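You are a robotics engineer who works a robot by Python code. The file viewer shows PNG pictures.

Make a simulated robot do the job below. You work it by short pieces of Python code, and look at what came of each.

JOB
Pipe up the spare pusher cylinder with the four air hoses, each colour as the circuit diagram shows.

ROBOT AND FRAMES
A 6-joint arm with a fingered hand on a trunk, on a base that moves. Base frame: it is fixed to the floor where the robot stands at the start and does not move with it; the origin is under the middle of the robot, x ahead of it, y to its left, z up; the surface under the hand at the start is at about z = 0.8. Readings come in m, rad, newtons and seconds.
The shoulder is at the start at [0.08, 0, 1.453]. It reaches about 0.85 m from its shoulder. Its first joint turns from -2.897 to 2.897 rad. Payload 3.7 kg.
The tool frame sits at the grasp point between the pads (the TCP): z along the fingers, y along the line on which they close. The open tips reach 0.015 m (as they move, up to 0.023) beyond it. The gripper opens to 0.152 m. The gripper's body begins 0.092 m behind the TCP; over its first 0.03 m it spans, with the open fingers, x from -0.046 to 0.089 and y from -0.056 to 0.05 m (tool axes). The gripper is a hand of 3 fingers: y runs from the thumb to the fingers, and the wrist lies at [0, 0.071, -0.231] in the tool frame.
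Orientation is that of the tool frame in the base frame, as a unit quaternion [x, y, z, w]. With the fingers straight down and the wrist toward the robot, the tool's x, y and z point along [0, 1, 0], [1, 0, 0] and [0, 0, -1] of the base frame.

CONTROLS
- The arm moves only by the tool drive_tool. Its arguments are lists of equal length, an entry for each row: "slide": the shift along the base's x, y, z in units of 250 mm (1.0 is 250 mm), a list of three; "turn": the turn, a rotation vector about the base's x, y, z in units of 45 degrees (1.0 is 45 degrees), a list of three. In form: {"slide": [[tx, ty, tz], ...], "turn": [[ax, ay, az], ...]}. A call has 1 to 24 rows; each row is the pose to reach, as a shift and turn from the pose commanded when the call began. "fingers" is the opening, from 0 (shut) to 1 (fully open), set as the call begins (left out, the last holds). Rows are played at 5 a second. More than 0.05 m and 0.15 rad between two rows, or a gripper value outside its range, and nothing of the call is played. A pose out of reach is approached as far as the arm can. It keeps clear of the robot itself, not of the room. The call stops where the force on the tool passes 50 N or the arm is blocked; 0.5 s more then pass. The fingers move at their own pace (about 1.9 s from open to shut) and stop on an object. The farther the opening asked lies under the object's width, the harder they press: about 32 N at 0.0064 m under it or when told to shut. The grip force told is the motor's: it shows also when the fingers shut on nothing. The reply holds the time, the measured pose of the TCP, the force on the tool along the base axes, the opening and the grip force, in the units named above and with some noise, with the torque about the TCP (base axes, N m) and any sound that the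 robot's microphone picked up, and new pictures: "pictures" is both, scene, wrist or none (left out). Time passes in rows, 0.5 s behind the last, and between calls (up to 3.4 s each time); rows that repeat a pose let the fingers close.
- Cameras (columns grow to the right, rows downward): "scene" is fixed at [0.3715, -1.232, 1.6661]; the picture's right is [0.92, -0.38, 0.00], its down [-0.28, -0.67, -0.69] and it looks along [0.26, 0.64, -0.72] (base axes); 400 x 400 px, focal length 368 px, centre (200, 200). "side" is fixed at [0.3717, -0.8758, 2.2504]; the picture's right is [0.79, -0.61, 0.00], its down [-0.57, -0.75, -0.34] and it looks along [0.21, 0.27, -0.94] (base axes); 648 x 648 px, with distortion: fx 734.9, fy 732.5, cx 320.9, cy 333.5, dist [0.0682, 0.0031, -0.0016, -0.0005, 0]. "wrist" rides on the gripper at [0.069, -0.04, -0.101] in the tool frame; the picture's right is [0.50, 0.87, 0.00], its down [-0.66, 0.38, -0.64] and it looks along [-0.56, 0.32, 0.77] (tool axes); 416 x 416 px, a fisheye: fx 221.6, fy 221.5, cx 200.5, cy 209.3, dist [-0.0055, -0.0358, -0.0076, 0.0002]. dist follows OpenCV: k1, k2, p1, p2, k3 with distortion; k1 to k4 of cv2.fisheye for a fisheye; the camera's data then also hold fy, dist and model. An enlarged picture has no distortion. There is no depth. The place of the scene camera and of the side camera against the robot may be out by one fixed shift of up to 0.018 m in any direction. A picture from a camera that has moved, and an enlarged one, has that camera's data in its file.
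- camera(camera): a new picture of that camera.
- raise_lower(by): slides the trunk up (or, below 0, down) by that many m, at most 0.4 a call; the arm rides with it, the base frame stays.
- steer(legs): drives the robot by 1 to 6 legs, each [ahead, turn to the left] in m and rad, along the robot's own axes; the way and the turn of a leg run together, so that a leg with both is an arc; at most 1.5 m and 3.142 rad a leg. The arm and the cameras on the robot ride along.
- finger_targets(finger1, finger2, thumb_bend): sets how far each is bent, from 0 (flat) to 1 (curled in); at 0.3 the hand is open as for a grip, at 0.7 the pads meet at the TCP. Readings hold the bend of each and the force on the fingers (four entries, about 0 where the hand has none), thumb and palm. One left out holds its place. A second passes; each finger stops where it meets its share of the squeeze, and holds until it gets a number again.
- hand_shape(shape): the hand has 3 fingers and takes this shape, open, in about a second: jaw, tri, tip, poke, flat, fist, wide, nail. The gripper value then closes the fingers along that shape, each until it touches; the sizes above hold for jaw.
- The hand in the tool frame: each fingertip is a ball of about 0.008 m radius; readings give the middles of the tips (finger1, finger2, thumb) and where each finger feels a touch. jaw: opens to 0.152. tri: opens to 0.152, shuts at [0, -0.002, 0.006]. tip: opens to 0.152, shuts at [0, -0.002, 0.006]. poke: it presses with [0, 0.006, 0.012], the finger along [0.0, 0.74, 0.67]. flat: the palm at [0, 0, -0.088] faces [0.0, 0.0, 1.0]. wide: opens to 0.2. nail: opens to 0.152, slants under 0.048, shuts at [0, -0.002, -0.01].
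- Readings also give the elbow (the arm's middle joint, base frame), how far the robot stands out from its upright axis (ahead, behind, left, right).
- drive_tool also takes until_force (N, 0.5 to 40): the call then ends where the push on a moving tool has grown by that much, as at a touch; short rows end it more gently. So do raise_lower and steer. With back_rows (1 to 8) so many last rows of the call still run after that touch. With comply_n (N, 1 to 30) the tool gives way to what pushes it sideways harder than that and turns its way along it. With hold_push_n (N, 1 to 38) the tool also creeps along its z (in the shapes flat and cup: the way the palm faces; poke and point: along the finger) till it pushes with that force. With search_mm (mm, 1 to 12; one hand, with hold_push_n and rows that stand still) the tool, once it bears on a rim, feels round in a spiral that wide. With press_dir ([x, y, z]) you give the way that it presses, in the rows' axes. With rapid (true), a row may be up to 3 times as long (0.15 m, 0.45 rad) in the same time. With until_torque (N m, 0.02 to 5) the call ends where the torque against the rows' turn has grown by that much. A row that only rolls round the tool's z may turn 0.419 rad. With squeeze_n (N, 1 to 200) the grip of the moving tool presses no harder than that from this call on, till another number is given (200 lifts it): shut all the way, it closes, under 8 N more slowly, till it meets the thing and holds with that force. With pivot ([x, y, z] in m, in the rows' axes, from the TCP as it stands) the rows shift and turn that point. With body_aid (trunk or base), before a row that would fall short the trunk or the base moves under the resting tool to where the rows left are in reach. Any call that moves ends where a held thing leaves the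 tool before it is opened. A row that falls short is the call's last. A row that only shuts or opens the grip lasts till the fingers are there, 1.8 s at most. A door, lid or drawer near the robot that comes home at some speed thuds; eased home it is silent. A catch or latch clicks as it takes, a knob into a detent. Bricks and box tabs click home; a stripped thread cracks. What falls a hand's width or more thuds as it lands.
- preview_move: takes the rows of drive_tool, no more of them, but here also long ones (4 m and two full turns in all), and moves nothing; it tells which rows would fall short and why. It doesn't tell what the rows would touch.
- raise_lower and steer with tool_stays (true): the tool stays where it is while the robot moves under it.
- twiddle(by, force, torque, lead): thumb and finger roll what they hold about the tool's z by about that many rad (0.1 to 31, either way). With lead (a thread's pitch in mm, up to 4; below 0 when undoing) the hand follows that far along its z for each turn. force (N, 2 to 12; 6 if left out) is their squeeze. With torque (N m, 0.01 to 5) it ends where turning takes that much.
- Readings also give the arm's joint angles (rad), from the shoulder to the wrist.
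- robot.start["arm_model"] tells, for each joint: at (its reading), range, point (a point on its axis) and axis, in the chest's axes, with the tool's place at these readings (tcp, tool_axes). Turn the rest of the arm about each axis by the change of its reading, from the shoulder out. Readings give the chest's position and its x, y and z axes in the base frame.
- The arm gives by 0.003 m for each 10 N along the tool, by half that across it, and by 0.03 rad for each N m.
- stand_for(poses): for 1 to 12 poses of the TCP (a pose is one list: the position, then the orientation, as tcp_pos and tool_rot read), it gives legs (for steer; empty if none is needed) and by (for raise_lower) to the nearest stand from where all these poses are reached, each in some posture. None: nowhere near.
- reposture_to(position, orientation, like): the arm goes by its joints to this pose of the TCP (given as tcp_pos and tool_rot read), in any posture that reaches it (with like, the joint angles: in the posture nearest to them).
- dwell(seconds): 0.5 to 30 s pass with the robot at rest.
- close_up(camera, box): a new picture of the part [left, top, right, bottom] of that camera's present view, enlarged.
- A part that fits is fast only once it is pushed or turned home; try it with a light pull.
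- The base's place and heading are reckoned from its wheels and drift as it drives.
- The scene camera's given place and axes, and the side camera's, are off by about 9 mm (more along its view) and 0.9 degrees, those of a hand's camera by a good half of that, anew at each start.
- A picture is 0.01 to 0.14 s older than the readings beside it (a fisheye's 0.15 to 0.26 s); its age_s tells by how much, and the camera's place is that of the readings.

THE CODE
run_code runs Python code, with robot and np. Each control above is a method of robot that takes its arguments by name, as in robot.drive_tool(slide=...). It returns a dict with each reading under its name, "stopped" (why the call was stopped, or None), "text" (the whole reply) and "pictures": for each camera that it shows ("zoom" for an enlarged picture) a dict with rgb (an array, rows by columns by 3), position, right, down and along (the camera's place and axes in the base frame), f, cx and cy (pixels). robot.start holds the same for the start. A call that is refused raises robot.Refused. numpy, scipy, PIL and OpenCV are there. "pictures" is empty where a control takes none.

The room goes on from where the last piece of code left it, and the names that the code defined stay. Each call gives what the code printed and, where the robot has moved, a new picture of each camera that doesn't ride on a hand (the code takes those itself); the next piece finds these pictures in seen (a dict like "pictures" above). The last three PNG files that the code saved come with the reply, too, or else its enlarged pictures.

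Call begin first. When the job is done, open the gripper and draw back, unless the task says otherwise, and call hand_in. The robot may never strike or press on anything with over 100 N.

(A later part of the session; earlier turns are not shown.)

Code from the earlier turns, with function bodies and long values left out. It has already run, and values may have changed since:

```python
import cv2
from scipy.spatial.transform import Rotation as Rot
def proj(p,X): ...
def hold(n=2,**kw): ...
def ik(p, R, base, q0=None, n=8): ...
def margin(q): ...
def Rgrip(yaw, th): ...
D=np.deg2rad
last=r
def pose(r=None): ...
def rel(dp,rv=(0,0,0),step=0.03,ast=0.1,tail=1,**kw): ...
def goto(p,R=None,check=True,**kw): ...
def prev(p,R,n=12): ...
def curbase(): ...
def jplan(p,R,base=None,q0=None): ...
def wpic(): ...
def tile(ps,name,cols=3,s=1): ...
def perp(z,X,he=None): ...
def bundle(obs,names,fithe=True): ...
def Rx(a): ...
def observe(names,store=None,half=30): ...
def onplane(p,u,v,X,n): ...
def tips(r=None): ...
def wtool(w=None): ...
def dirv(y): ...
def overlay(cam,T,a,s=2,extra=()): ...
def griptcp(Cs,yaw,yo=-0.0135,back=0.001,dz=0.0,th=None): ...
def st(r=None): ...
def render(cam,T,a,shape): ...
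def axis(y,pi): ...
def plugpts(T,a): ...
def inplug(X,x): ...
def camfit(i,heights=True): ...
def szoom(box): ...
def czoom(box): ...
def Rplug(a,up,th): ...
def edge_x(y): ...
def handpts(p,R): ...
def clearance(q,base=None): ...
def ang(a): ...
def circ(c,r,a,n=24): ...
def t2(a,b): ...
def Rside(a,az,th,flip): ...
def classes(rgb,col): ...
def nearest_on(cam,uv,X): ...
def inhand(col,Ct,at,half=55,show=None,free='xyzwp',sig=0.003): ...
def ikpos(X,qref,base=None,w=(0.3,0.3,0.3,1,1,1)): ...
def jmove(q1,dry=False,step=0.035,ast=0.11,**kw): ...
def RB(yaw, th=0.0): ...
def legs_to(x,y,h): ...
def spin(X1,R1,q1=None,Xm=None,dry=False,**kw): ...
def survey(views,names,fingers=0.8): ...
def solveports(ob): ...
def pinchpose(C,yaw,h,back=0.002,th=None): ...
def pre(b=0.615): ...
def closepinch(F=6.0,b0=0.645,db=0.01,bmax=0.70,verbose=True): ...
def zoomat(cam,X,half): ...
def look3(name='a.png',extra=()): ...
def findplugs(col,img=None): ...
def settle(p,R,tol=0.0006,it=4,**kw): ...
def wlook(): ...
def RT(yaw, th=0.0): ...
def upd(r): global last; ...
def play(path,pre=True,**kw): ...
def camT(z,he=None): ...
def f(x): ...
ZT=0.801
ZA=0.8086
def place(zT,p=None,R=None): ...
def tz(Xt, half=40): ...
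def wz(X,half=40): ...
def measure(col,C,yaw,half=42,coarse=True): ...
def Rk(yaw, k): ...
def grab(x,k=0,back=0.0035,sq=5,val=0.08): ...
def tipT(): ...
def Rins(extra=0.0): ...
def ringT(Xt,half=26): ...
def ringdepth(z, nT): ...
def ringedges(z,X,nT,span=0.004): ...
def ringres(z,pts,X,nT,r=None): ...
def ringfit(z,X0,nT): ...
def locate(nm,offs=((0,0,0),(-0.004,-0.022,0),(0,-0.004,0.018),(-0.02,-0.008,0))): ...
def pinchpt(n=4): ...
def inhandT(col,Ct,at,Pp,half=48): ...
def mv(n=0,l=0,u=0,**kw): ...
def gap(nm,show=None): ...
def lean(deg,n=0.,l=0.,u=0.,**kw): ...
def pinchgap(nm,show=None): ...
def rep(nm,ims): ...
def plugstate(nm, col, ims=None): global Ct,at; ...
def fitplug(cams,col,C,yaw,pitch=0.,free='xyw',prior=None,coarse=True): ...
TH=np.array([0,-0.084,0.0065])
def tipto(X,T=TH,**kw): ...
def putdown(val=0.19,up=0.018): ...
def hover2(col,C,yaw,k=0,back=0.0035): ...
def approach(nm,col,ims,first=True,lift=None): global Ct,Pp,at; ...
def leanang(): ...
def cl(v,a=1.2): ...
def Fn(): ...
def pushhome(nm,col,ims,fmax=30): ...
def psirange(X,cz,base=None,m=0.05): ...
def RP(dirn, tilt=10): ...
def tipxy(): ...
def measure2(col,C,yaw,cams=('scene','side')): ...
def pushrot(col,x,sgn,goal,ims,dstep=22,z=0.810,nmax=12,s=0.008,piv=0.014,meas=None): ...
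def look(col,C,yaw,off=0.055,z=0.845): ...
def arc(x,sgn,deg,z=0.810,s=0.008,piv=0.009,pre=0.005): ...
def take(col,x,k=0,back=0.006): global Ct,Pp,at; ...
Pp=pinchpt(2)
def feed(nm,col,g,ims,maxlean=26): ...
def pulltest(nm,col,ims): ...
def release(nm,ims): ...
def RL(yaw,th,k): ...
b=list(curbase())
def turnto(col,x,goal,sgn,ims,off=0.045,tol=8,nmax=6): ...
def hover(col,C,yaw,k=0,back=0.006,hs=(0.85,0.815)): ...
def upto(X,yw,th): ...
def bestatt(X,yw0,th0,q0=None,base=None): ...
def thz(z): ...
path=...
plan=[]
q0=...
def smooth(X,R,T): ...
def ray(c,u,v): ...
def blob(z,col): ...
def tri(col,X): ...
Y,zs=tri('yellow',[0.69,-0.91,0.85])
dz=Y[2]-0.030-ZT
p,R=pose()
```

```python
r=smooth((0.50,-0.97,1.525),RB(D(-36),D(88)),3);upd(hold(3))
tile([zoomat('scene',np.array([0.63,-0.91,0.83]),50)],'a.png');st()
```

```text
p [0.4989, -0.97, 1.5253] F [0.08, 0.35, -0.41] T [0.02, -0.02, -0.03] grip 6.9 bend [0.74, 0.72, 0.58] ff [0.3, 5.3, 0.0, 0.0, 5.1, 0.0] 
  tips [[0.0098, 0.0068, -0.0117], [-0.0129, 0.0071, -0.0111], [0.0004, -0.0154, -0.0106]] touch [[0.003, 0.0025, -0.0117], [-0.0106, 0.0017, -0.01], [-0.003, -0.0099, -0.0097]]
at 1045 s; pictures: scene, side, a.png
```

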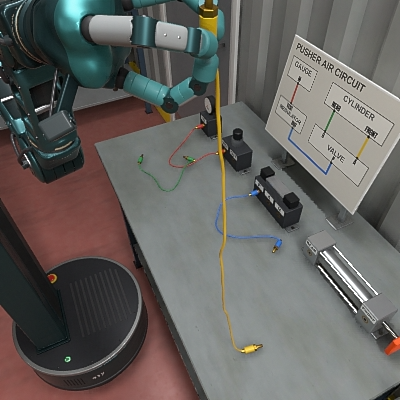

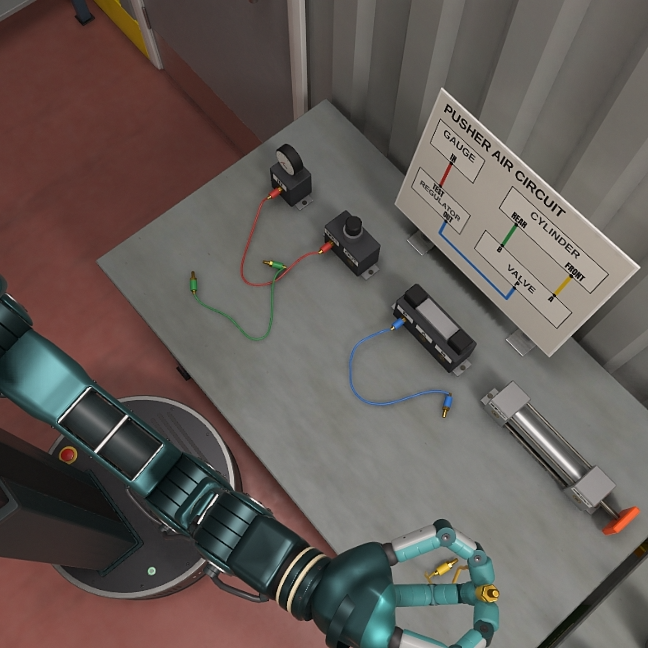

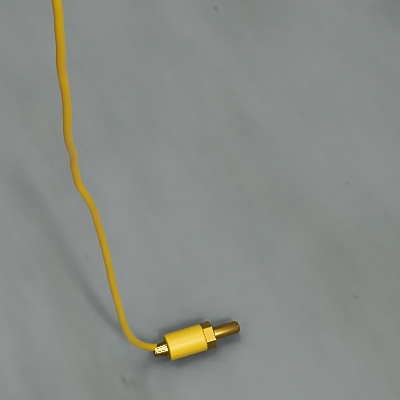

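```python
path=[(0.52,-0.88,1.43),(0.60,-0.82,1.31),(0.59,-0.74,1.20),(0.55,-0.68,1.09),(0.53,-0.58,0.96),(0.56,-0.50,0.84)]
plan=[];q0=np.array(last['joint angles'])
for X,yw in zip(path,(-34,-28,-26,-24,-15,0)):
    b_=bestatt(X,yw,round(thz(X[2])*0.9),q0)
    q0=b_[3];plan.append((X,b_[1],b_[2]));print(X,b_[1:3],q0.round(2),round(margin(q0),2),clearance(q0))
for X,yw,th in plan[:4]:
    t=prev(X,RB(D(yw),D(th)))
    if 'every row' not in t: print(t);break
    r=smooth(X,RB(D(yw),D(th)),2.4)
st()
```

```text
(0.52, -0.88, 1.43) (-34, 78) [ 1.24  0.94  0.    2.09  0.02 -1.3  -2.11] 0.48 (np.float64(0.57), np.float64(0.325))
(0.6, -0.82, 1.31) (-28, 70) [ 1.03  0.68  0.    2.15 -0.09 -1.23 -2.16] 0.41 (np.float64(0.458), np.float64(0.249))
(0.59, -0.74, 1.2) (-26, 59) [ 0.91  0.4   0.    2.35 -0.17 -1.31 -2.23] 0.21 (np.float64(0.353), np.float64(0.201))
(0.55, -0.68, 1.09) (-49, 44) [ 0.56  0.21  0.    2.35 -0.89 -1.55 -1.98] 0.21 (np.float64(0.252), np.float64(0.181))
(0.53, -0.58, 0.96) (-15, 22) [ 0.61 -0.06  0.    2.34 -0.36 -1.4  -2.39] 0.22 (np.float64(0.139), np.float64(0.209))
(0.56, -0.5, 0.84) (0, 0) [ 0.29  0.02  0.    1.88 -0.48 -1.39 -2.39] 0.61 (np.float64(0.024), np.float64(0.171))
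p [0.5507, -0.6805, 1.0883] F [-0.4, -0.4, 0.1] T [0.04, 0.04, -0.02] grip 7.2 bend [0.74, 0.73, 0.58] ff [0.3, 5.2, 0.0, 0.1, 5.0, 0.0] 
  tips [[0.0086, 0.0048, -0.0115], [-0.0129, 0.0071, -0.0111], [0.0004, -0.0154, -0.0106]] touch [[0.0031, 0.0004, -0.0118], [-0.0097, 0.0018, -0.0098], [-0.0028, -0.0095, -0.0091]]
at 1058 s; pictures: scene, side
```

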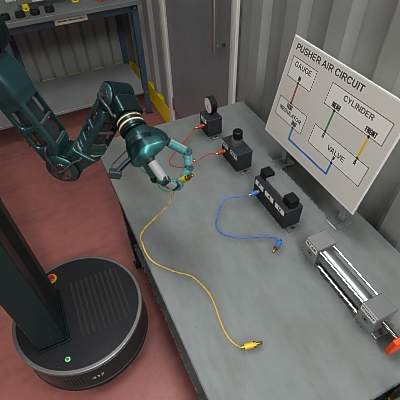

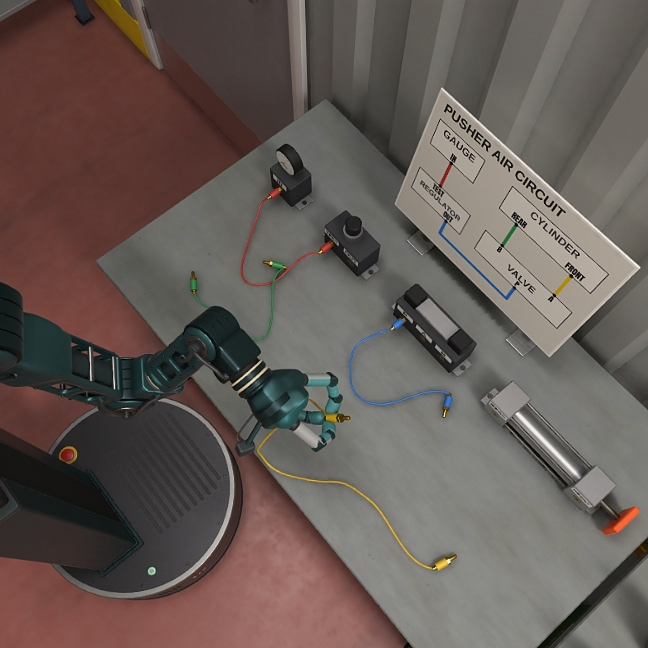

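```python
for X,yw,th in [((0.63,-0.60,1.0),-20,30),((0.63,-0.52,0.91),0,12)]:
    t=prev(X,RB(D(yw),D(th)))
    if 'every row' not in t: print(t);break
    r=smooth(X,RB(D(yw),D(th)),2.4)
st()
```

```text
p [0.6317, -0.5191, 0.91] F [0.0, 0.2, -0.2] T [0.0, 0.03, 0.03] grip 6.9 bend [0.74, 0.73, 0.58] ff [0.2, 5.1, 0.0, 0.0, 5.2, 0.1] 
  tips [[0.0086, 0.0048, -0.0115], [-0.0129, 0.0071, -0.0111], [0.0004, -0.0154, -0.0106]] touch [[0.0036, 0.0011, -0.0117], [-0.0103, 0.0026, -0.0114], [-0.003, -0.0108, -0.0091]]
at 1064 s; pictures: scene, side
```

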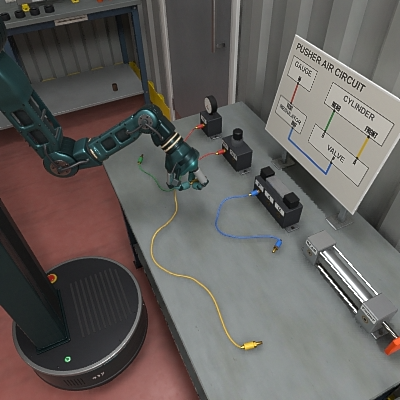

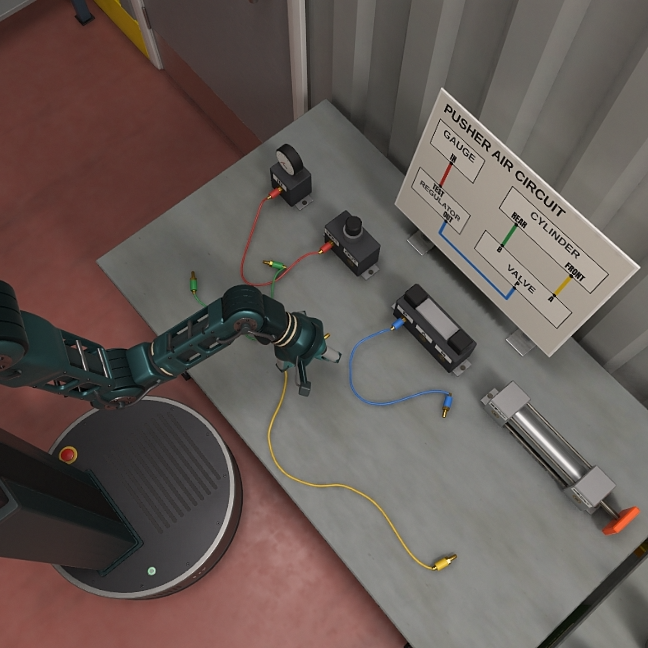

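```python
upd(hold(2,fingers=0.08,squeeze_n=5))
r=smooth((0.575,-0.465,0.825),RB(D(15),0),2.4)
C,yw=putdown(up=0.045)
xy1,im=measure('yellow',C,yw,half=46);print(xy1,np.rad2deg(xy1[3]))
print(findplugs('blue'))
tile([im,zoomat('side',np.array([0.76,-0.70,0.81]),81)],'a.png')
b=list(curbase())
for cz in (1.36,1.28,1.22):
  b[3]=cz
  for dn in (-90,-75,-60,-45):
    s=ik(np.array([0.81,-0.73,0.81])-RP(dn)@TH,RP(dn),b,q0=last['joint angles'],n=2);print(cz,dn,[(q.round(2).tolist(),round(margin(q),2)) for q in s])
```

```text
STOPPED: stopped in row 2: the force on the tool changed by as much as was asked; the commanded pos
[ 0.5923 -0.4629  0.8086  0.0391  0.    ] 2.238670312024657
Traceback (most recent call last):
  File "code155", line 5, in <module>
    print(findplugs('blue'))
          ~~~~~~~~~^^^^^^^^
  File "code69", line 11, in findplugs
    X=onz(img,cen[i][0]+0.5,cen[i][1]+0.5,ZA)
  File "code4", line 28, in onz
    o,d=ray(p,u,v); return o+d*(z-o[2])/d[2]
    ^^^
ValueError: too many values to unpack (expected 2)
at 1075 s; pictures: scene, side, 1487_zoom.png
```

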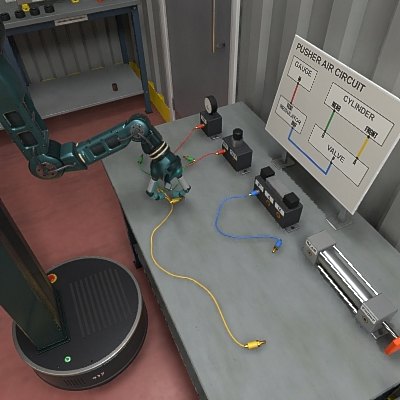

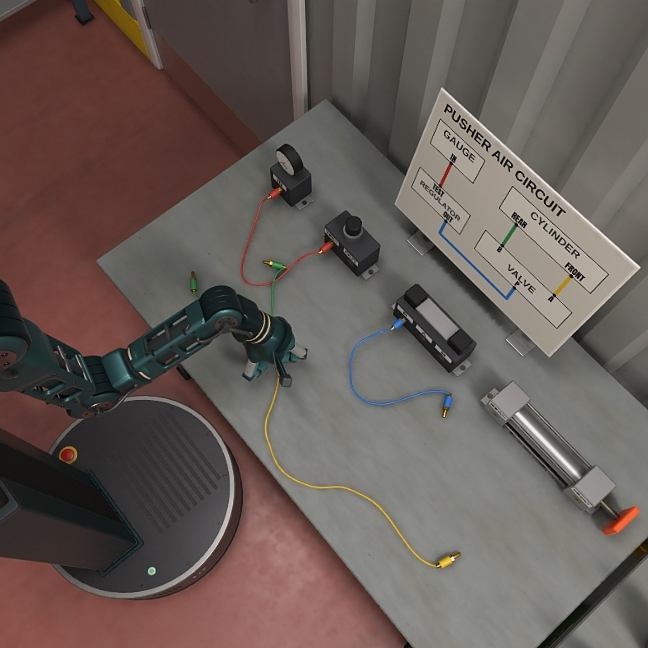

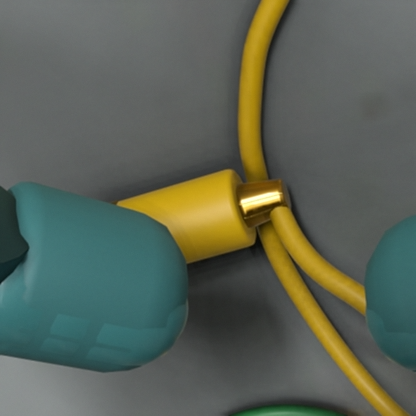

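```python
import linecache
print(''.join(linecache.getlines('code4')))
tile([wpic(),zoomat('scene',np.array([0.57,-0.46,0.81]),33)],'a.png')
```

```text
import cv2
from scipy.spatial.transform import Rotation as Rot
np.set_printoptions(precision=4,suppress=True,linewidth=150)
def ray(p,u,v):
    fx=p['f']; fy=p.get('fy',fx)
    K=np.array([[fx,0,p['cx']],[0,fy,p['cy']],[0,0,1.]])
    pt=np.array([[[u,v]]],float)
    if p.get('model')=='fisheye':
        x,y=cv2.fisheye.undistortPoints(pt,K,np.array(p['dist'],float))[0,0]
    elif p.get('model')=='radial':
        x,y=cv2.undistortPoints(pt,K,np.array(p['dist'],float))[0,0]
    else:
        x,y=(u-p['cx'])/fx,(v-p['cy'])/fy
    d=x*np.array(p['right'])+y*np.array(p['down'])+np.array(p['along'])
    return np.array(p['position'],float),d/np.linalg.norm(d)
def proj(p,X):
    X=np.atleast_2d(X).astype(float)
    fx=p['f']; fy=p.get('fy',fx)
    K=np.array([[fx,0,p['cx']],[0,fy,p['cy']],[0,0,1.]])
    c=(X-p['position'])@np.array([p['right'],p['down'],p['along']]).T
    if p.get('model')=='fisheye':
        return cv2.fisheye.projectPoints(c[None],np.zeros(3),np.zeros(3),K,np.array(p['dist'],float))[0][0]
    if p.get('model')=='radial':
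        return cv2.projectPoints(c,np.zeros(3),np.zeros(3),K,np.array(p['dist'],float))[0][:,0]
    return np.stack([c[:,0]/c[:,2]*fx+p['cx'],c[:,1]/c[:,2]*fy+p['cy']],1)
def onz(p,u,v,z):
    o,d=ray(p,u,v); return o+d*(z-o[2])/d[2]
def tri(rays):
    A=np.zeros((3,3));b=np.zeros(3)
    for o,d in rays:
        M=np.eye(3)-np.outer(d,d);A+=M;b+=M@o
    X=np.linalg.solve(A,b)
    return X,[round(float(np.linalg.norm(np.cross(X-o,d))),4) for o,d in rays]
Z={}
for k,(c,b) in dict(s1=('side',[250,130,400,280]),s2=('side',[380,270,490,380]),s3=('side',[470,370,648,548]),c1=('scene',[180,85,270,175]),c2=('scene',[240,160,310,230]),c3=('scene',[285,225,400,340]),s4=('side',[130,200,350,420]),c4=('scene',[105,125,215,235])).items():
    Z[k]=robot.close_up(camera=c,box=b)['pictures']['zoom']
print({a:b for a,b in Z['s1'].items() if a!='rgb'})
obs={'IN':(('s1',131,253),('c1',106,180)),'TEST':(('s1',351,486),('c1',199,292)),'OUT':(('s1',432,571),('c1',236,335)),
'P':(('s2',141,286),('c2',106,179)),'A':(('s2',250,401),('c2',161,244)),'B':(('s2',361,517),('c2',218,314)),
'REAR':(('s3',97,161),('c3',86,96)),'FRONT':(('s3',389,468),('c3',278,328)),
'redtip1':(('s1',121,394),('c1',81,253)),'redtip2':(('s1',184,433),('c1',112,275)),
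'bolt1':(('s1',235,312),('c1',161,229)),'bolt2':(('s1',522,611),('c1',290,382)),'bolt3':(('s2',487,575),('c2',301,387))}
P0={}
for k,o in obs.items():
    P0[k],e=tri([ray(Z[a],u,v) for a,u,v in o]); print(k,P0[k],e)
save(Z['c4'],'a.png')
at 1075 s; pictures: a.png
```

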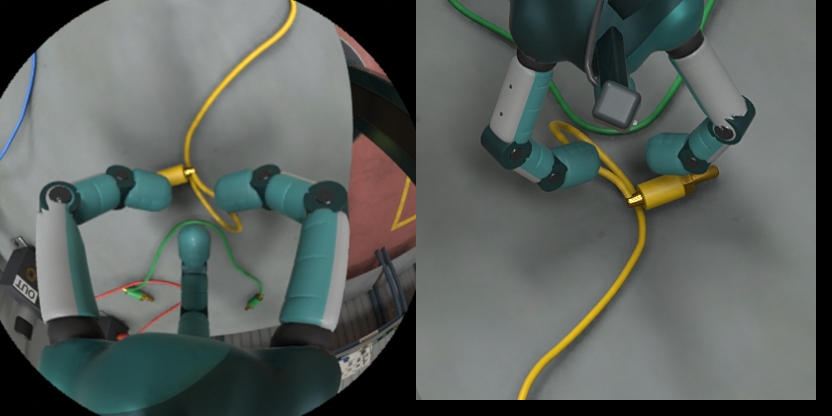

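```python
src=''.join(linecache.getlines('code4'));exec(src[src.index('def ray'):src.index('def proj')]);exec(src[src.index('def tri('):src.index('Z={}')])
print(findplugs('blue'))
z=zoomat('side',np.array([0.76,-0.68,0.81]),81)
def gridim(z,x0,x1,y0,y1,stp=0.05):
    im=z['rgb'].copy()
    for xx in np.arange(x0,x1+1e-6,stp):
        for yy in np.arange(y0,y1+1e-6,stp):
            u,v=proj(z,[xx,yy,0.804])[0]
            if 0<u<im.shape[1] and 0<v<im.shape[0]:
                cv2.drawMarker(im,(int(u),int(v)),(255,255,255),cv2.MARKER_CROSS,6,1);cv2.putText(im,'%d,%d'%(round(xx*100),round(yy*100)),(int(u)+3,int(v)-3),0,0.35,(255,255,255),1)
    return im
xb,im=measure2('blue',[0.805,-0.743,ZA],D(-135));print(xb,np.rad2deg(xb[3]))
tile([gridim(z,0.55,0.95,-0.95,-0.45),im],'a.png')
b=list(curbase())
for cz in (1.36,1.28,1.22):
  b[3]=cz
  for dn in (-90,-75,-60,-45):
    s=ik(np.array([0.81,-0.73,0.81])-RP(dn)@TH,RP(dn),b,q0=last['joint angles'],n=2);print(cz,dn,[(q.round(2).tolist(),round(margin(q),2)) for q in s])
```

```text
[array([ 0.833 , -0.5554,  0.8086]), array([ 0.8047, -0.7432,  0.8086])]
[ 0.8032 -0.744   0.8086 -2.5456  0.    ] -145.85420847183727
1.36 -90 []
1.36 -75 []
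1.36 -60 []
1.36 -45 []
1.28 -90 []
1.28 -75 []
1.28 -60 []
1.28 -45 []
1.22 -90 []
1.22 -75 []
1.22 -60 [([0.51, 1.17, 0.0, 0.34, -0.31, -1.08, -2.49], np.float64(0.31))]
1.22 -45 [([0.56, 1.04, 0.0, 0.64, -0.14, -1.17, -2.86], np.float64(0.14))]
at 1075 s; pictures: a.png
```

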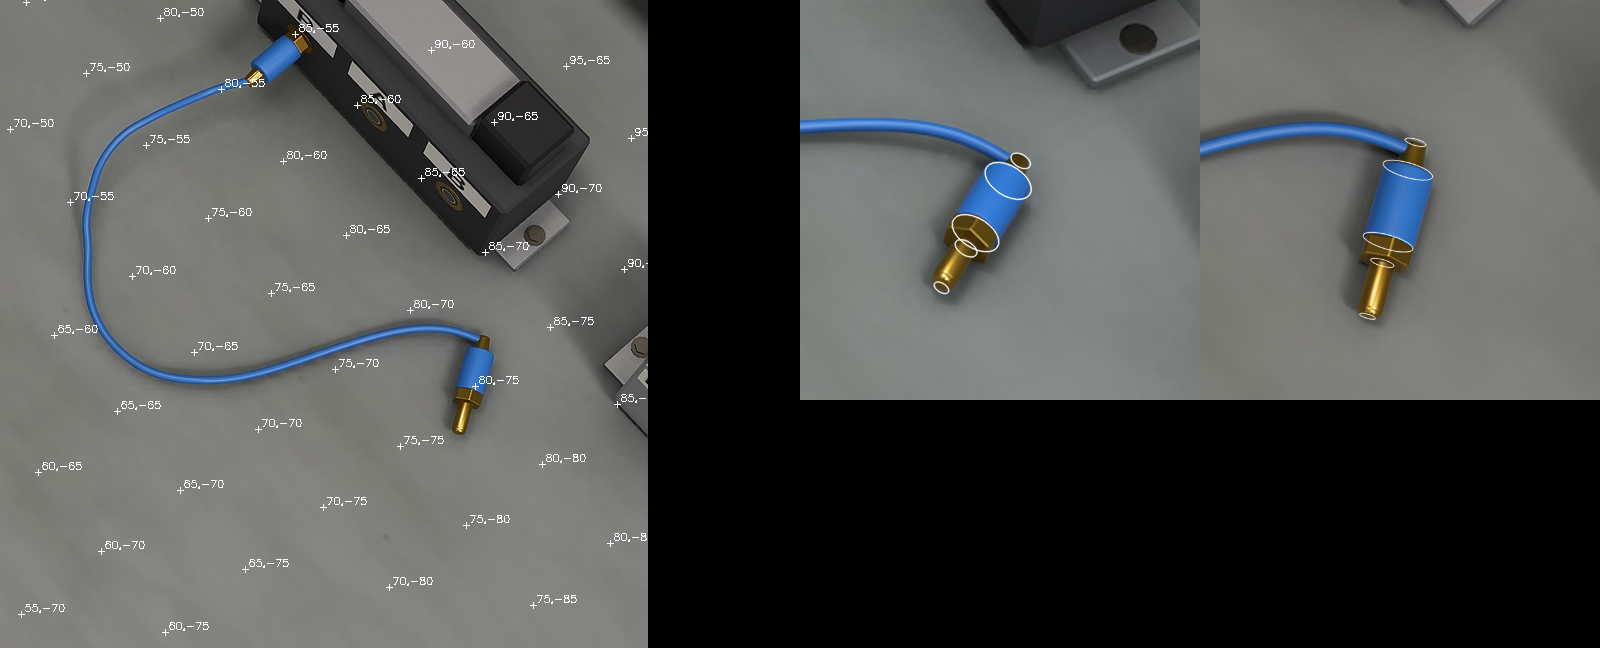

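```python
for dn,tl in ((-60,14),(-52,14),(-60,10)):
    Rp=RP(dn,tl)
    for X in ([0.705,-0.635,0.85],[0.705,-0.635,0.808],[0.63,-0.625,0.808],[0.555,-0.615,0.808],[0.555,-0.615,0.85]):
        q=jplan(np.array(X)-Rp@TH,Rp);print(dn,tl,X,None if q is None else (q.round(2),round(margin(q),2)))
```

```text
-60 14 [0.705, -0.635, 0.85] (array([ 0.46,  0.54,  0.  ,  1.29, -0.26, -1.46, -2.54]), np.float64(0.46))
-60 14 [0.705, -0.635, 0.808] (array([ 0.46,  0.53,  0.  ,  1.15, -0.27, -1.31, -2.5 ]), np.float64(0.5))
-60 14 [0.63, -0.625, 0.808] (array([ 0.52,  0.3 ,  0.  ,  1.53, -0.24, -1.44, -2.59]), np.float64(0.41))
-60 14 [0.555, -0.615, 0.808] (array([ 0.6 ,  0.09,  0.  ,  1.81, -0.21, -1.5 , -2.69]), np.float64(0.32))
-60 14 [0.555, -0.615, 0.85] (array([ 0.6 ,  0.13,  0.  ,  1.94, -0.21, -1.65, -2.72]), np.float64(0.28))
-52 14 [0.705, -0.635, 0.85] (array([ 0.48,  0.52,  0.  ,  1.33, -0.2 , -1.44, -2.7 ]), np.float64(0.3))
-52 14 [0.705, -0.635, 0.808] (array([ 0.48,  0.51,  0.  ,  1.19, -0.2 , -1.29, -2.67]), np.float64(0.33))
-52 14 [0.63, -0.625, 0.808] (array([ 0.55,  0.28,  0.  ,  1.56, -0.17, -1.42, -2.76]), np.float64(0.24))
-52 14 [0.555, -0.615, 0.808] (array([ 0.63,  0.08,  0.  ,  1.83, -0.13, -1.48, -2.85]), np.float64(0.15))
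-52 14 [0.555, -0.615, 0.85] (array([ 0.63,  0.11,  0.  ,  1.95, -0.13, -1.63, -2.87]), np.float64(0.13))
-60 10 [0.705, -0.635, 0.85] (array([ 0.44,  0.49,  0.  ,  1.36, -0.31, -1.42, -2.52]), np.float64(0.48))
-60 10 [0.705, -0.635, 0.808] (array([ 0.44,  0.48,  0.  ,  1.21, -0.32, -1.27, -2.47]), np.float64(0.53))
-60 10 [0.63, -0.625, 0.808] (array([ 0.49,  0.25,  0.  ,  1.58, -0.29, -1.38, -2.56]), np.float64(0.44))
-60 10 [0.555, -0.615, 0.808] (array([ 0.57,  0.04,  0.  ,  1.85, -0.25, -1.43, -2.65]), np.float64(0.35))
-60 10 [0.555, -0.615, 0.85] (array([ 0.57,  0.07,  0.  ,  1.97, -0.25, -1.58, -2.69]), np.float64(0.31))
at 1075 s; pictures: none, as the robot has not moved
```

```python
Rp=RP(-58,14)
rel((0,0,0.025),tail=0)
goto(np.array([0.705,-0.632,0.86])-Rp@TH,Rp,check=False,fingers=1.0,step=0.015,tail=3)
tipto([0.705,-0.632,0.814],step=0.01,tail=1)
r=rel((0,0,-0.010),step=0.001,until_force=1.0,tail=0);print(tipxy(),last['finger forces'])
rel((0,0,0.0016),tail=2);print(tipxy(),last['finger forces']);zt=tipxy()[2]
ims=[]
for d in [(-0.05,0.002,0),(-0.05,0.005,0),(-0.045,0.008,0)]:
    r=rel(d,step=0.005,tail=2,until_force=3);print(tipxy(),last['finger forces'])
    ims.append(zoomat('scene',np.array([0.70,-0.66,0.81]),66))
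    if r['stopped']: break
tile(ims,'a.png')
```

```text
STOPPED: stopped in row 8: the force on the tool changed by as much as was asked; the commanded pos
[ 0.7053 -0.6344  0.8073] [0.0, 0.0, 0.0, 0.0, 0.6, 0.0]
[ 0.7044 -0.6331  0.8092] [0.0, 0.1, 0.0, 0.0, 0.0, 0.0]
[ 0.6553 -0.6321  0.8097] [0.0, 0.0, 0.1, 0.0, 0.1, 0.0]
STOPPED: stopped in row 11: the force on the tool changed by as much as was asked; the commanded po
[ 0.6134 -0.6273  0.8111] [0.1, 0.0, 0.0, 0.0, 0.0, 0.0]
at 1089 s; pictures: scene, side, a.png
```

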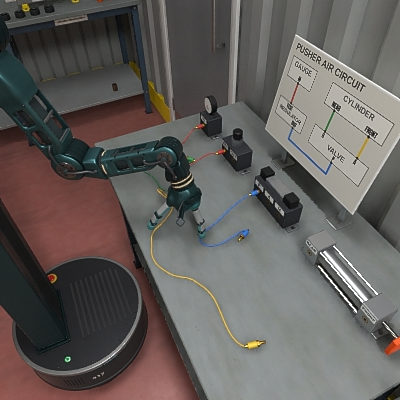

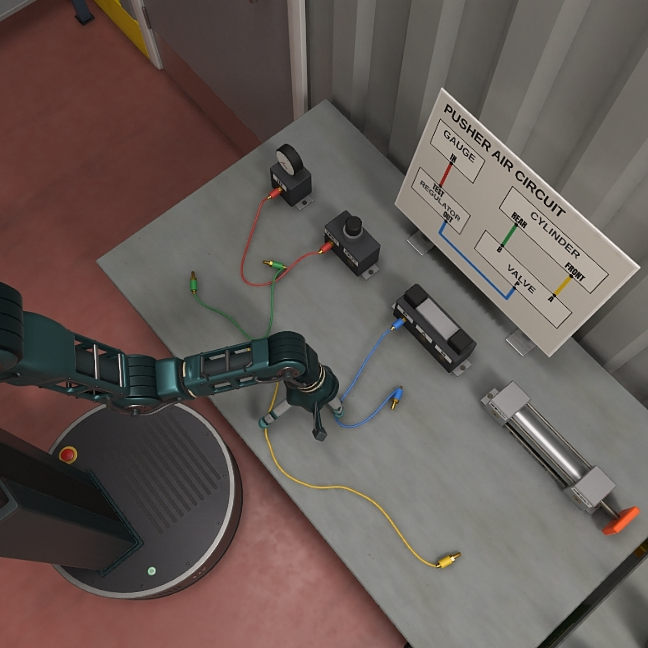

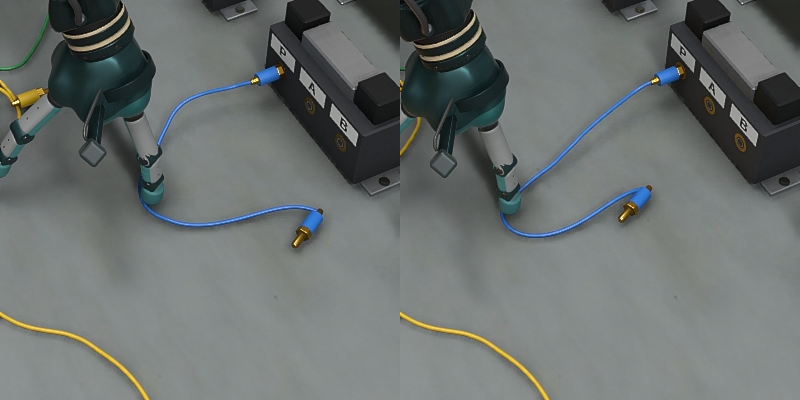

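```python
rel((0.012,0,0.002),step=0.004,tail=0);rel((0,0,0.045),step=0.012,tail=2)
xb,im=measure2('blue',findplugs('blue')[-1],D(-150));print(xb,np.rad2deg(xb[3]))
def arange(X,cz,z=0.80,m=0.06):
    b=list(curbase());b[3]=cz;out=[]
    for sg in (-1,1):
        q0=np.array([0.4,0.4,0,1.4,-0.5,-1.4,-2.3]);lastok=None
        for ps in np.arange(15,15+sg*150,sg*4):
            s=ik([X[0],X[1],z],Rgrip(D(ps),0),b,q0=q0,n=1)
            if not s or margin(s[0])<m or s[0][3]<0.25: break
            q0=s[0];lastok=ps
        out.append(lastok)
    return out
for X in [(0.745,-0.655),(0.62,-0.62),(0.60,-0.56),(0.66,-0.55),(0.56,-0.68)]:
    print(X,[(cz,arange(X,cz)) for cz in (1.22,1.28,1.32,1.36,1.40,1.44)])
tile([gridim(zoomat('side',np.array([0.68,-0.62,0.81]),81),0.5,0.95,-0.95,-0.4),im],'a.png')
```

```text
[ 0.7348 -0.6715  0.8086 -2.6291  0.    ] -150.63503114851497
(0.745, -0.655) [(1.22, [np.int64(-13), np.int64(47)]), (1.28, [np.int64(7), np.int64(51)]), (1.32, [None, None]), (1.36, [None, None]), (1.4, [None, None]), (1.44, [None, None])]
(0.62, -0.62) [(1.22, [np.int64(-29), np.int64(43)]), (1.28, [np.int64(-45), np.int64(43)]), (1.32, [np.int64(-69), np.int64(47)]), (1.36, [np.int64(-69), np.int64(47)]), (1.4, [np.int64(-41), np.int64(47)]), (1.44, [np.int64(-13), np.int64(47)])]
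(0.6, -0.56) [(1.22, [np.int64(-13), np.int64(47)]), (1.28, [np.int64(-29), np.int64(51)]), (1.32, [np.int64(-41), np.int64(51)]), (1.36, [np.int64(-61), np.int64(51)]), (1.4, [np.int64(-93), np.int64(51)]), (1.44, [np.int64(-49), np.int64(55)])]
(0.66, -0.55) [(1.22, [np.int64(-17), np.int64(51)]), (1.28, [np.int64(-37), np.int64(55)]), (1.32, [np.int64(-57), np.int64(55)]), (1.36, [np.int64(-57), np.int64(55)]), (1.4, [np.int64(-29), np.int64(59)]), (1.44, [np.int64(-5), np.int64(59)])]
(0.56, -0.68) [(1.22, [np.int64(-37), np.int64(31)]), (1.28, [np.int64(-53), np.int64(35)]), (1.32, [np.int64(-69), np.int64(35)]), (1.36, [np.int64(-89), np.int64(35)]), (1.4, [np.int64(-61), np.int64(35)]), (1.44, [np.int64(-33), np.int64(39)])]
at 1091 s; pictures: scene, side, a.png
```

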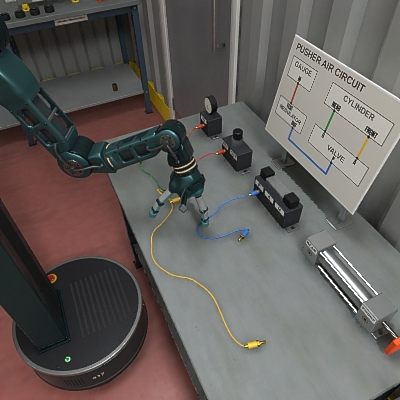

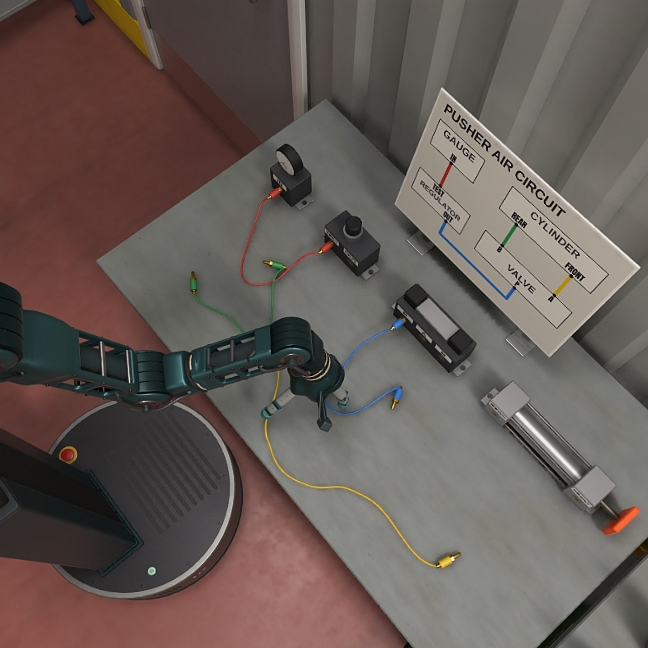

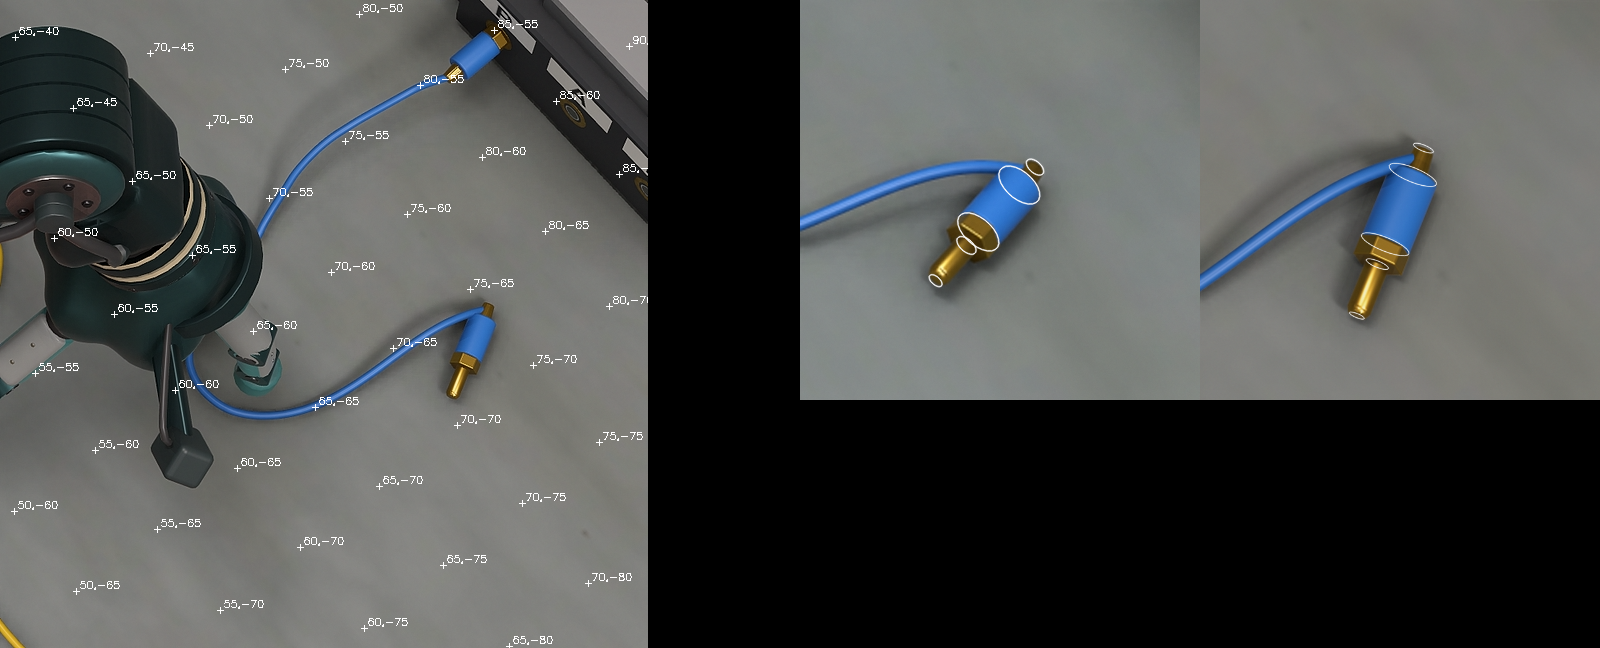

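```python
Rp=RP(-55,10)
goto(np.array([0.70,-0.66,0.86])-Rp@TH,Rp,check=False,tail=1)
upd(robot.raise_lower(by=-0.12,tool_stays=True));print(curbase(),tipxy())
for X in ([0.705,-0.672,0.81],[0.77,-0.72,0.845],[0.77,-0.70,0.81]):
    q=jplan(np.array(X)-Rp@TH,Rp);print(X,None if q is None else (q.round(2),round(margin(q),2),clearance(q)))
ims=[]
xb,im=look('blue',xb[:3],xb[3],off=0.04);ims.append(im)
o=arc(xb,1,55,s=0.006,pre=0.003)
if o: xb,im=look('blue',*o,off=0.04);ims.append(im)
tile(ims+[wpic()],'a.png')
```

```text
(0.1527, -0.3643, np.float64(0.03180517923051849), 1.2418) [ 0.7018 -0.6609  0.8607]
[0.705, -0.672, 0.81] (array([ 0.52,  0.58,  0.  ,  1.49, -0.23, -1.59, -2.73]), np.float64(0.27), (np.float64(0.015), np.float64(0.101)))
[0.77, -0.72, 0.845] (array([ 0.55,  0.88,  0.  ,  1.03, -0.22, -1.43, -2.72]), np.float64(0.28), (np.float64(0.05), np.float64(0.175)))
[0.77, -0.7, 0.81] (array([ 0.51,  0.82,  0.  ,  1.03, -0.24, -1.37, -2.67]), np.float64(0.33), (np.float64(0.015), np.float64(0.158)))
look [ 0.7322 -0.6728] -151.0
look [ 0.7483 -0.7171] -145.0
at 1105 s; pictures: scene, side, a.png
```

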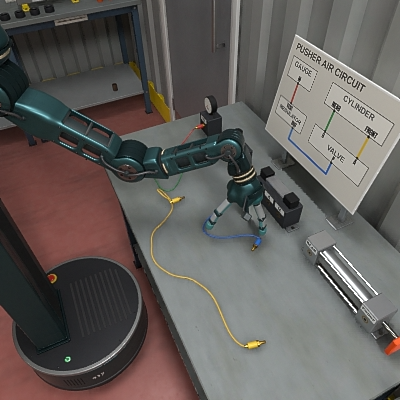

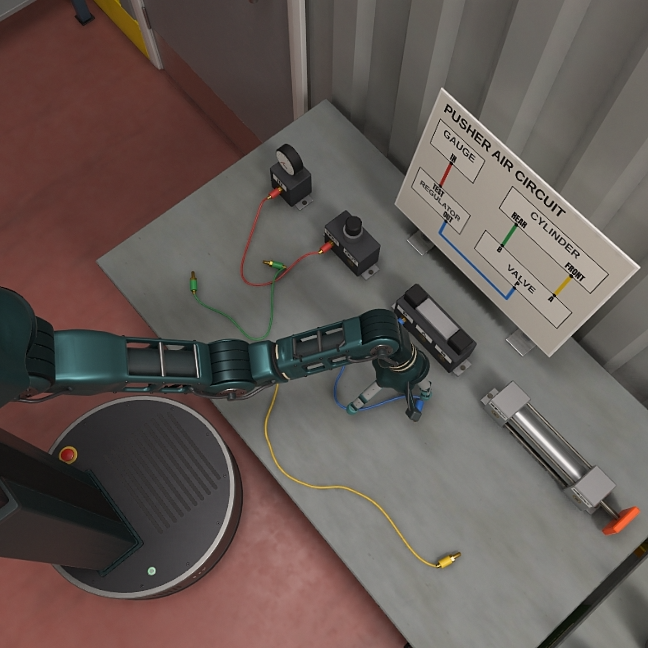

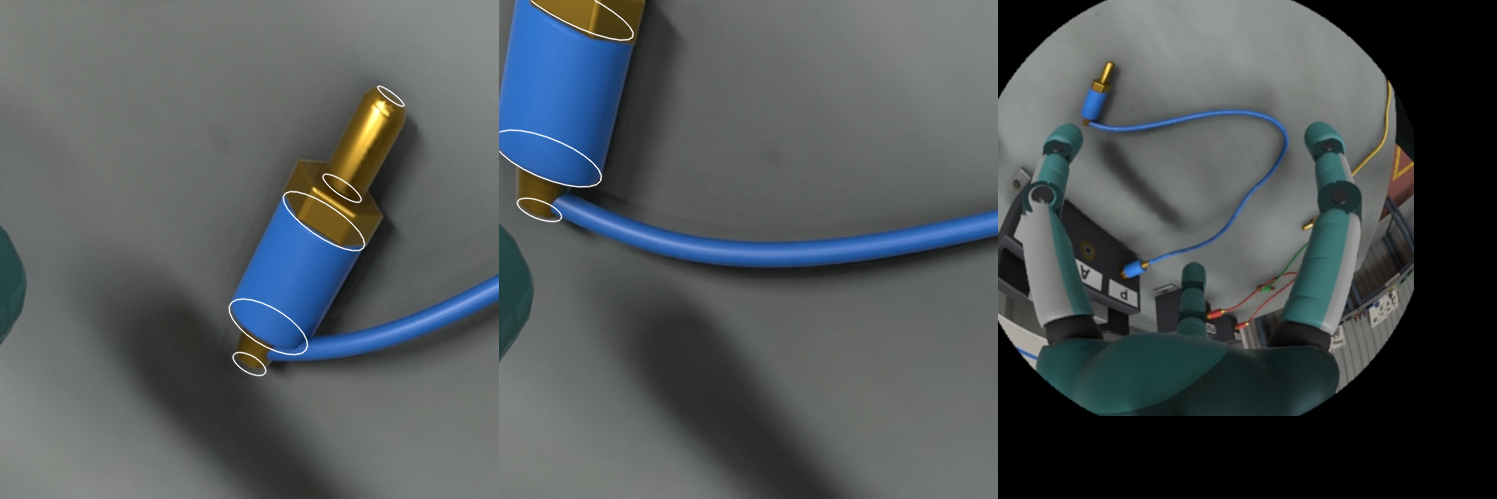

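```python
pc=xb[:3]-dirv(xb[3])*0.014
for cz in (1.24,1.20,1.17,1.14):
    b=list(curbase());b[3]=cz
    print(cz,[[(q.round(2).tolist(),round(margin(q),2),clearance(q,b)) for q in ik([pc[0],pc[1],z],Rk(xb[3],2),b,q0=last['joint angles'],n=1)] for z in (0.797,0.85)])
```

```text
1.24 [[], []]
1.2 [[], [([0.52, 1.15, 0.0, 0.5, -0.6, -1.28, -2.08], np.float64(0.46), (np.float64(0.034), np.float64(0.205)))]]
1.17 [[([0.52, 1.21, 0.0, 0.27, -0.63, -1.15, -1.98], np.float64(0.24), (np.float64(-0.019), np.float64(0.152)))], [([0.52, 1.16, 0.0, 0.61, -0.58, -1.37, -2.15], np.float64(0.57), (np.float64(0.034), np.float64(0.189)))]]
1.14 [[([0.52, 1.15, 0.0, 0.53, -0.59, -1.3, -2.1], np.float64(0.49), (np.float64(-0.019), np.float64(0.152)))], [([0.52, 1.18, 0.0, 0.67, -0.57, -1.44, -2.19], np.float64(0.56), (np.float64(0.034), np.float64(0.166)))]]
at 1105 s; pictures: none, as the robot has not moved
```

```python
for X in [(0.61,-0.60),(0.60,-0.62),(0.62,-0.58)]:
    print(X,[(cz,[int(v) for v in arange(X,cz,m=0.04)]) for cz in (1.34,1.36,1.38,1.40)])
goto([0.72,-0.66,0.875],Rk(xb[3],2),check=False,fingers=0.3,tail=1)
upd(robot.raise_lower(by=-0.09,tool_stays=True));print(curbase())
x,ims=hover('blue',xb[:3],xb[3],2)
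tile(ims+[wpic()],'a.png',cols=3)
```

```text
(0.61, -0.6) [(1.34, [-73, 47]), (1.36, [-93, 47]), (1.38, [-73, 47]), (1.4, [-57, 51])]
(0.6, -0.62) [(1.34, [-81, 47]), (1.36, [-89, 47]), (1.38, [-73, 47]), (1.4, [-57, 47])]
(0.62, -0.58) [(1.34, [-69, 51]), (1.36, [-93, 51]), (1.38, [-73, 51]), (1.4, [-57, 51])]
(0.1534, -0.3641, np.float64(0.03180517923051849), 1.1521)
[ 0.7494 -0.7157  0.8086 -2.5564  0.    ] -146.5
[ 0.7475 -0.7165  0.8086 -2.5499  0.    ] -146.1
at 1113 s; pictures: scene, side, a.png
```

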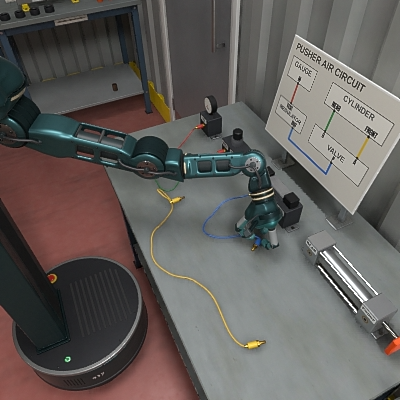

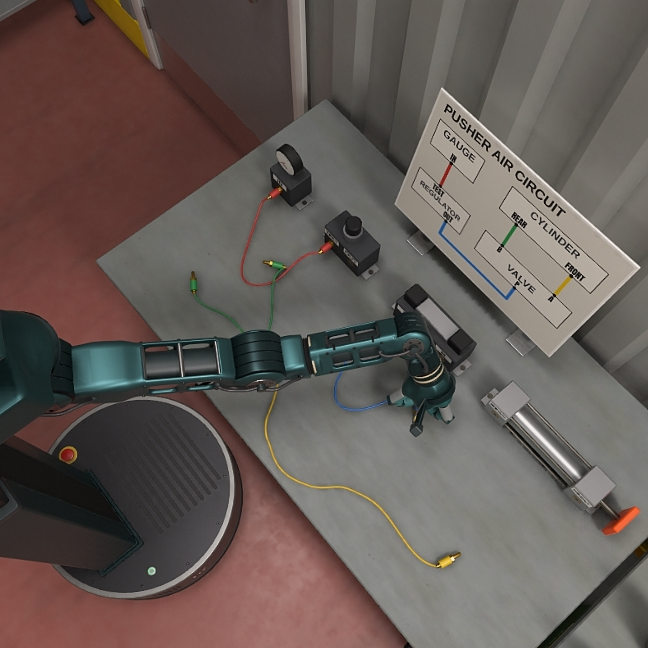

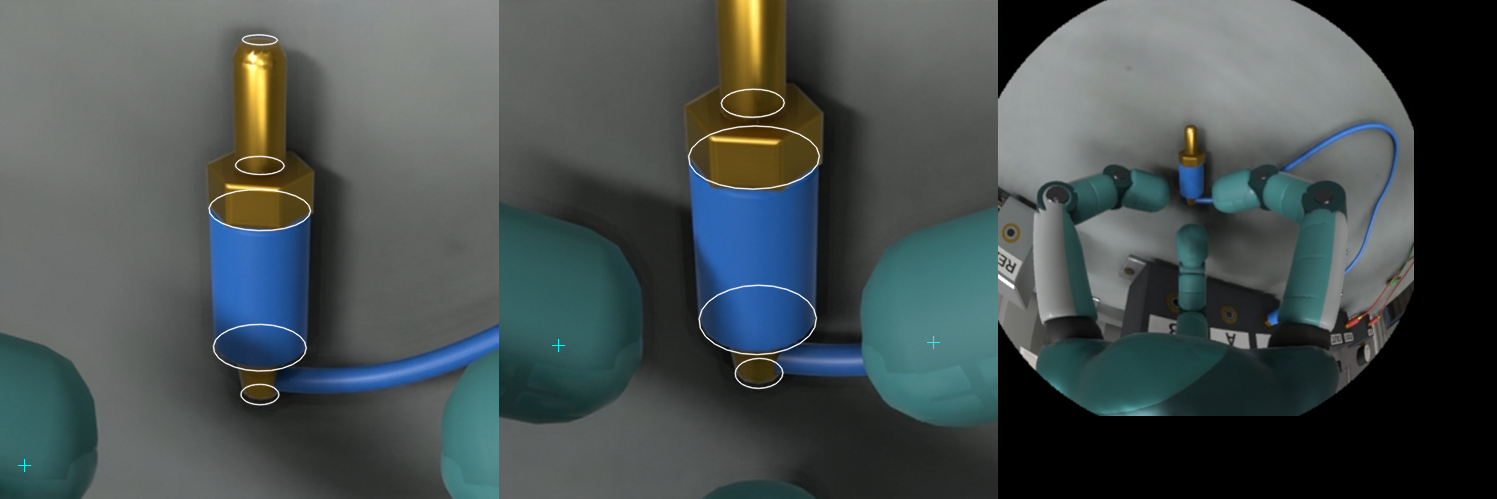

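```python
im=take('blue',x,2,back=0.004)
tile([im,wpic()],'a.png',cols=3)
```

```text
STOPPED: stopped in row 6: the force on the tool changed by as much as was asked; the commanded pos
p [0.7603, -0.7099, 0.799] F [-0.2, 0.1, 1.3] T [0.08, 0.01, -0.02] grip 0.1 bend [0.68, 0.68, 0.54] ff [0.7, 0.4, 0.1, 0.0, 0.1, 0.0] 
  tips [[0.0193, 0.0116, -0.0103], [-0.0193, 0.0114, -0.0096], [0.0, -0.0231, -0.01]] touch [[0.0194, 0.0112, -0.0021], [-0.0188, 0.0104, -0.0022], None]
p [0.7606, -0.7091, 0.7973] F [-0.21, 0.05, 3.06] T [0.02, 0.02, 0.01] grip 5.6 bend [0.72, 0.73, 0.58] ff [4.6, 3.6, 0.1, 0.1, 5.1, 0.1] 
  tips [[0.0129, 0.0087, -0.0107], [-0.0121, 0.0067, -0.0106], [0.0001, -0.016, -0.012]] touch [[0.0101, 0.0026, -0.009], [-0.0077, 0.0037, -0.0095], [0.0015, -0.0118, -0.0082]]
p [0.7609, -0.7095, 0.8032] F [0.3, -0.1, -0.5] T [-0.06, -0.01, 0.0] grip 3.4 bend [0.72, 0.73, 0.58] ff [3.0, 2.0, 0.0, 0.0, 2.8, 0.0] 
  tips [[0.0135, 0.0077, -0.0096], [-0.0124, 0.0068, -0.0093], [-0.0005, -0.016, -0.0097]] touch [[0.0099, 0.0025, -0.0102], [-0.0062, 0.0044, -0.0096], [0.0036, -0.0107, -0.0107]]
p [0.7599, -0.711, 0.8249] F [0.4, 0.0, -0.1] T [0.0, 0.01, 0.0] grip 3.2 bend [0.72, 0.73, 0.58] ff [2.8, 1.8, 0.0, 0.1, 2.9, 0.1] 
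  tips [[0.0135, 0.0077, -0.0096], [-0.0124, 0.0068, -0.0093], [-0.0005, -0.016, -0.0097]] touch [[0.0099, 0.0018, -0.0101], [-0.0054, 0.0041, -0.0096], [0.0032, -0.0107, -0.0093]]
pinch at s=36.4 mm, off-axis [-0.25 -0.55 -0.37]
in hand [  1.0513 -10.7047]
at 1122 s; pictures: scene, side, a.png
```

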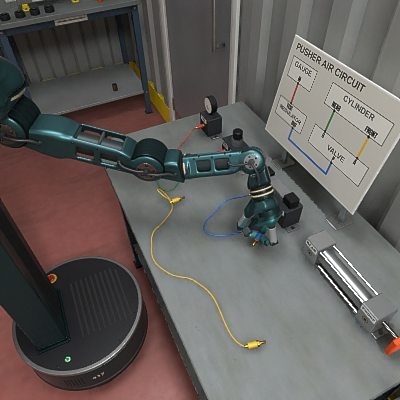

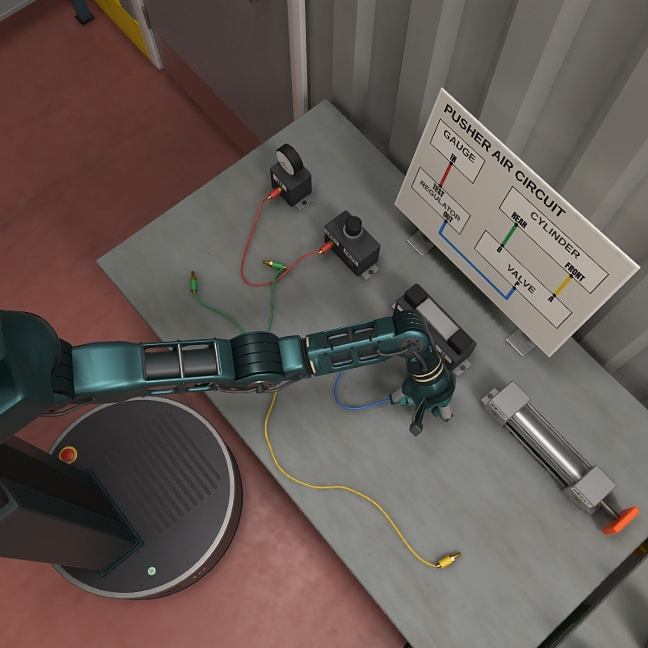

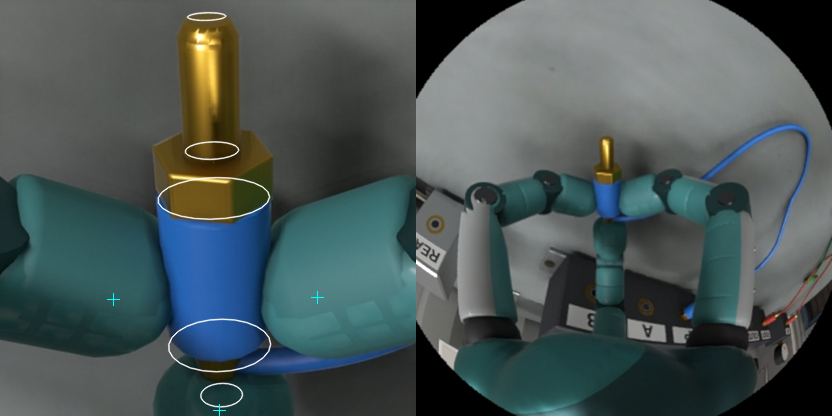

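```python
at=Rk(0,2).T@np.array([1,0,0.]);Ct=Pp+at*0.004
upd(robot.raise_lower(by=0.205));print(curbase())
for X,ps in [((0.70,-0.66,0.98),30),((0.64,-0.62,0.89),45)]:
    t=prev(X,Rgrip(D(ps),0));print(t[:200])
    if 'every row' not in t: break
    smooth(X,Rgrip(D(ps),0),2.4)
st();tile([wpic(),zoomat('scene',np.array([0.66,-0.58,0.83]),66)],'a.png')
```

```text
(0.1543, -0.3644, np.float64(0.03180517923051849), 1.3558)
every row is in reach
fingertips at the last pose, as now bent (base frame): [[0.684, -0.659, 0.991], [0.706, -0.647, 0.991], [0.707, -0.673, 0.991]]
every row is in reach
fingertips at the last pose, as now bent (base frame): [[0.626, -0.621, 0.899], [0.644, -0.604, 0.899], [0.652, -0.629, 0.899]]
p [0.6405, -0.6175, 0.8891] F [-0.3, 0.2, 0.3] T [0.0, -0.03, 0.05] grip 3.5 bend [0.72, 0.73, 0.58] ff [2.8, 1.9, 0.0, 0.1, 2.7, 0.0] 
  tips [[0.0135, 0.0077, -0.0096], [-0.0124, 0.0068, -0.0093], [-0.0005, -0.016, -0.0097]] touch [[0.0104, 0.0024, -0.0085], [-0.0053, 0.004, -0.0102], [0.0033, -0.0115, -0.0104]]
at 1130 s; pictures: scene, side, a.png
```

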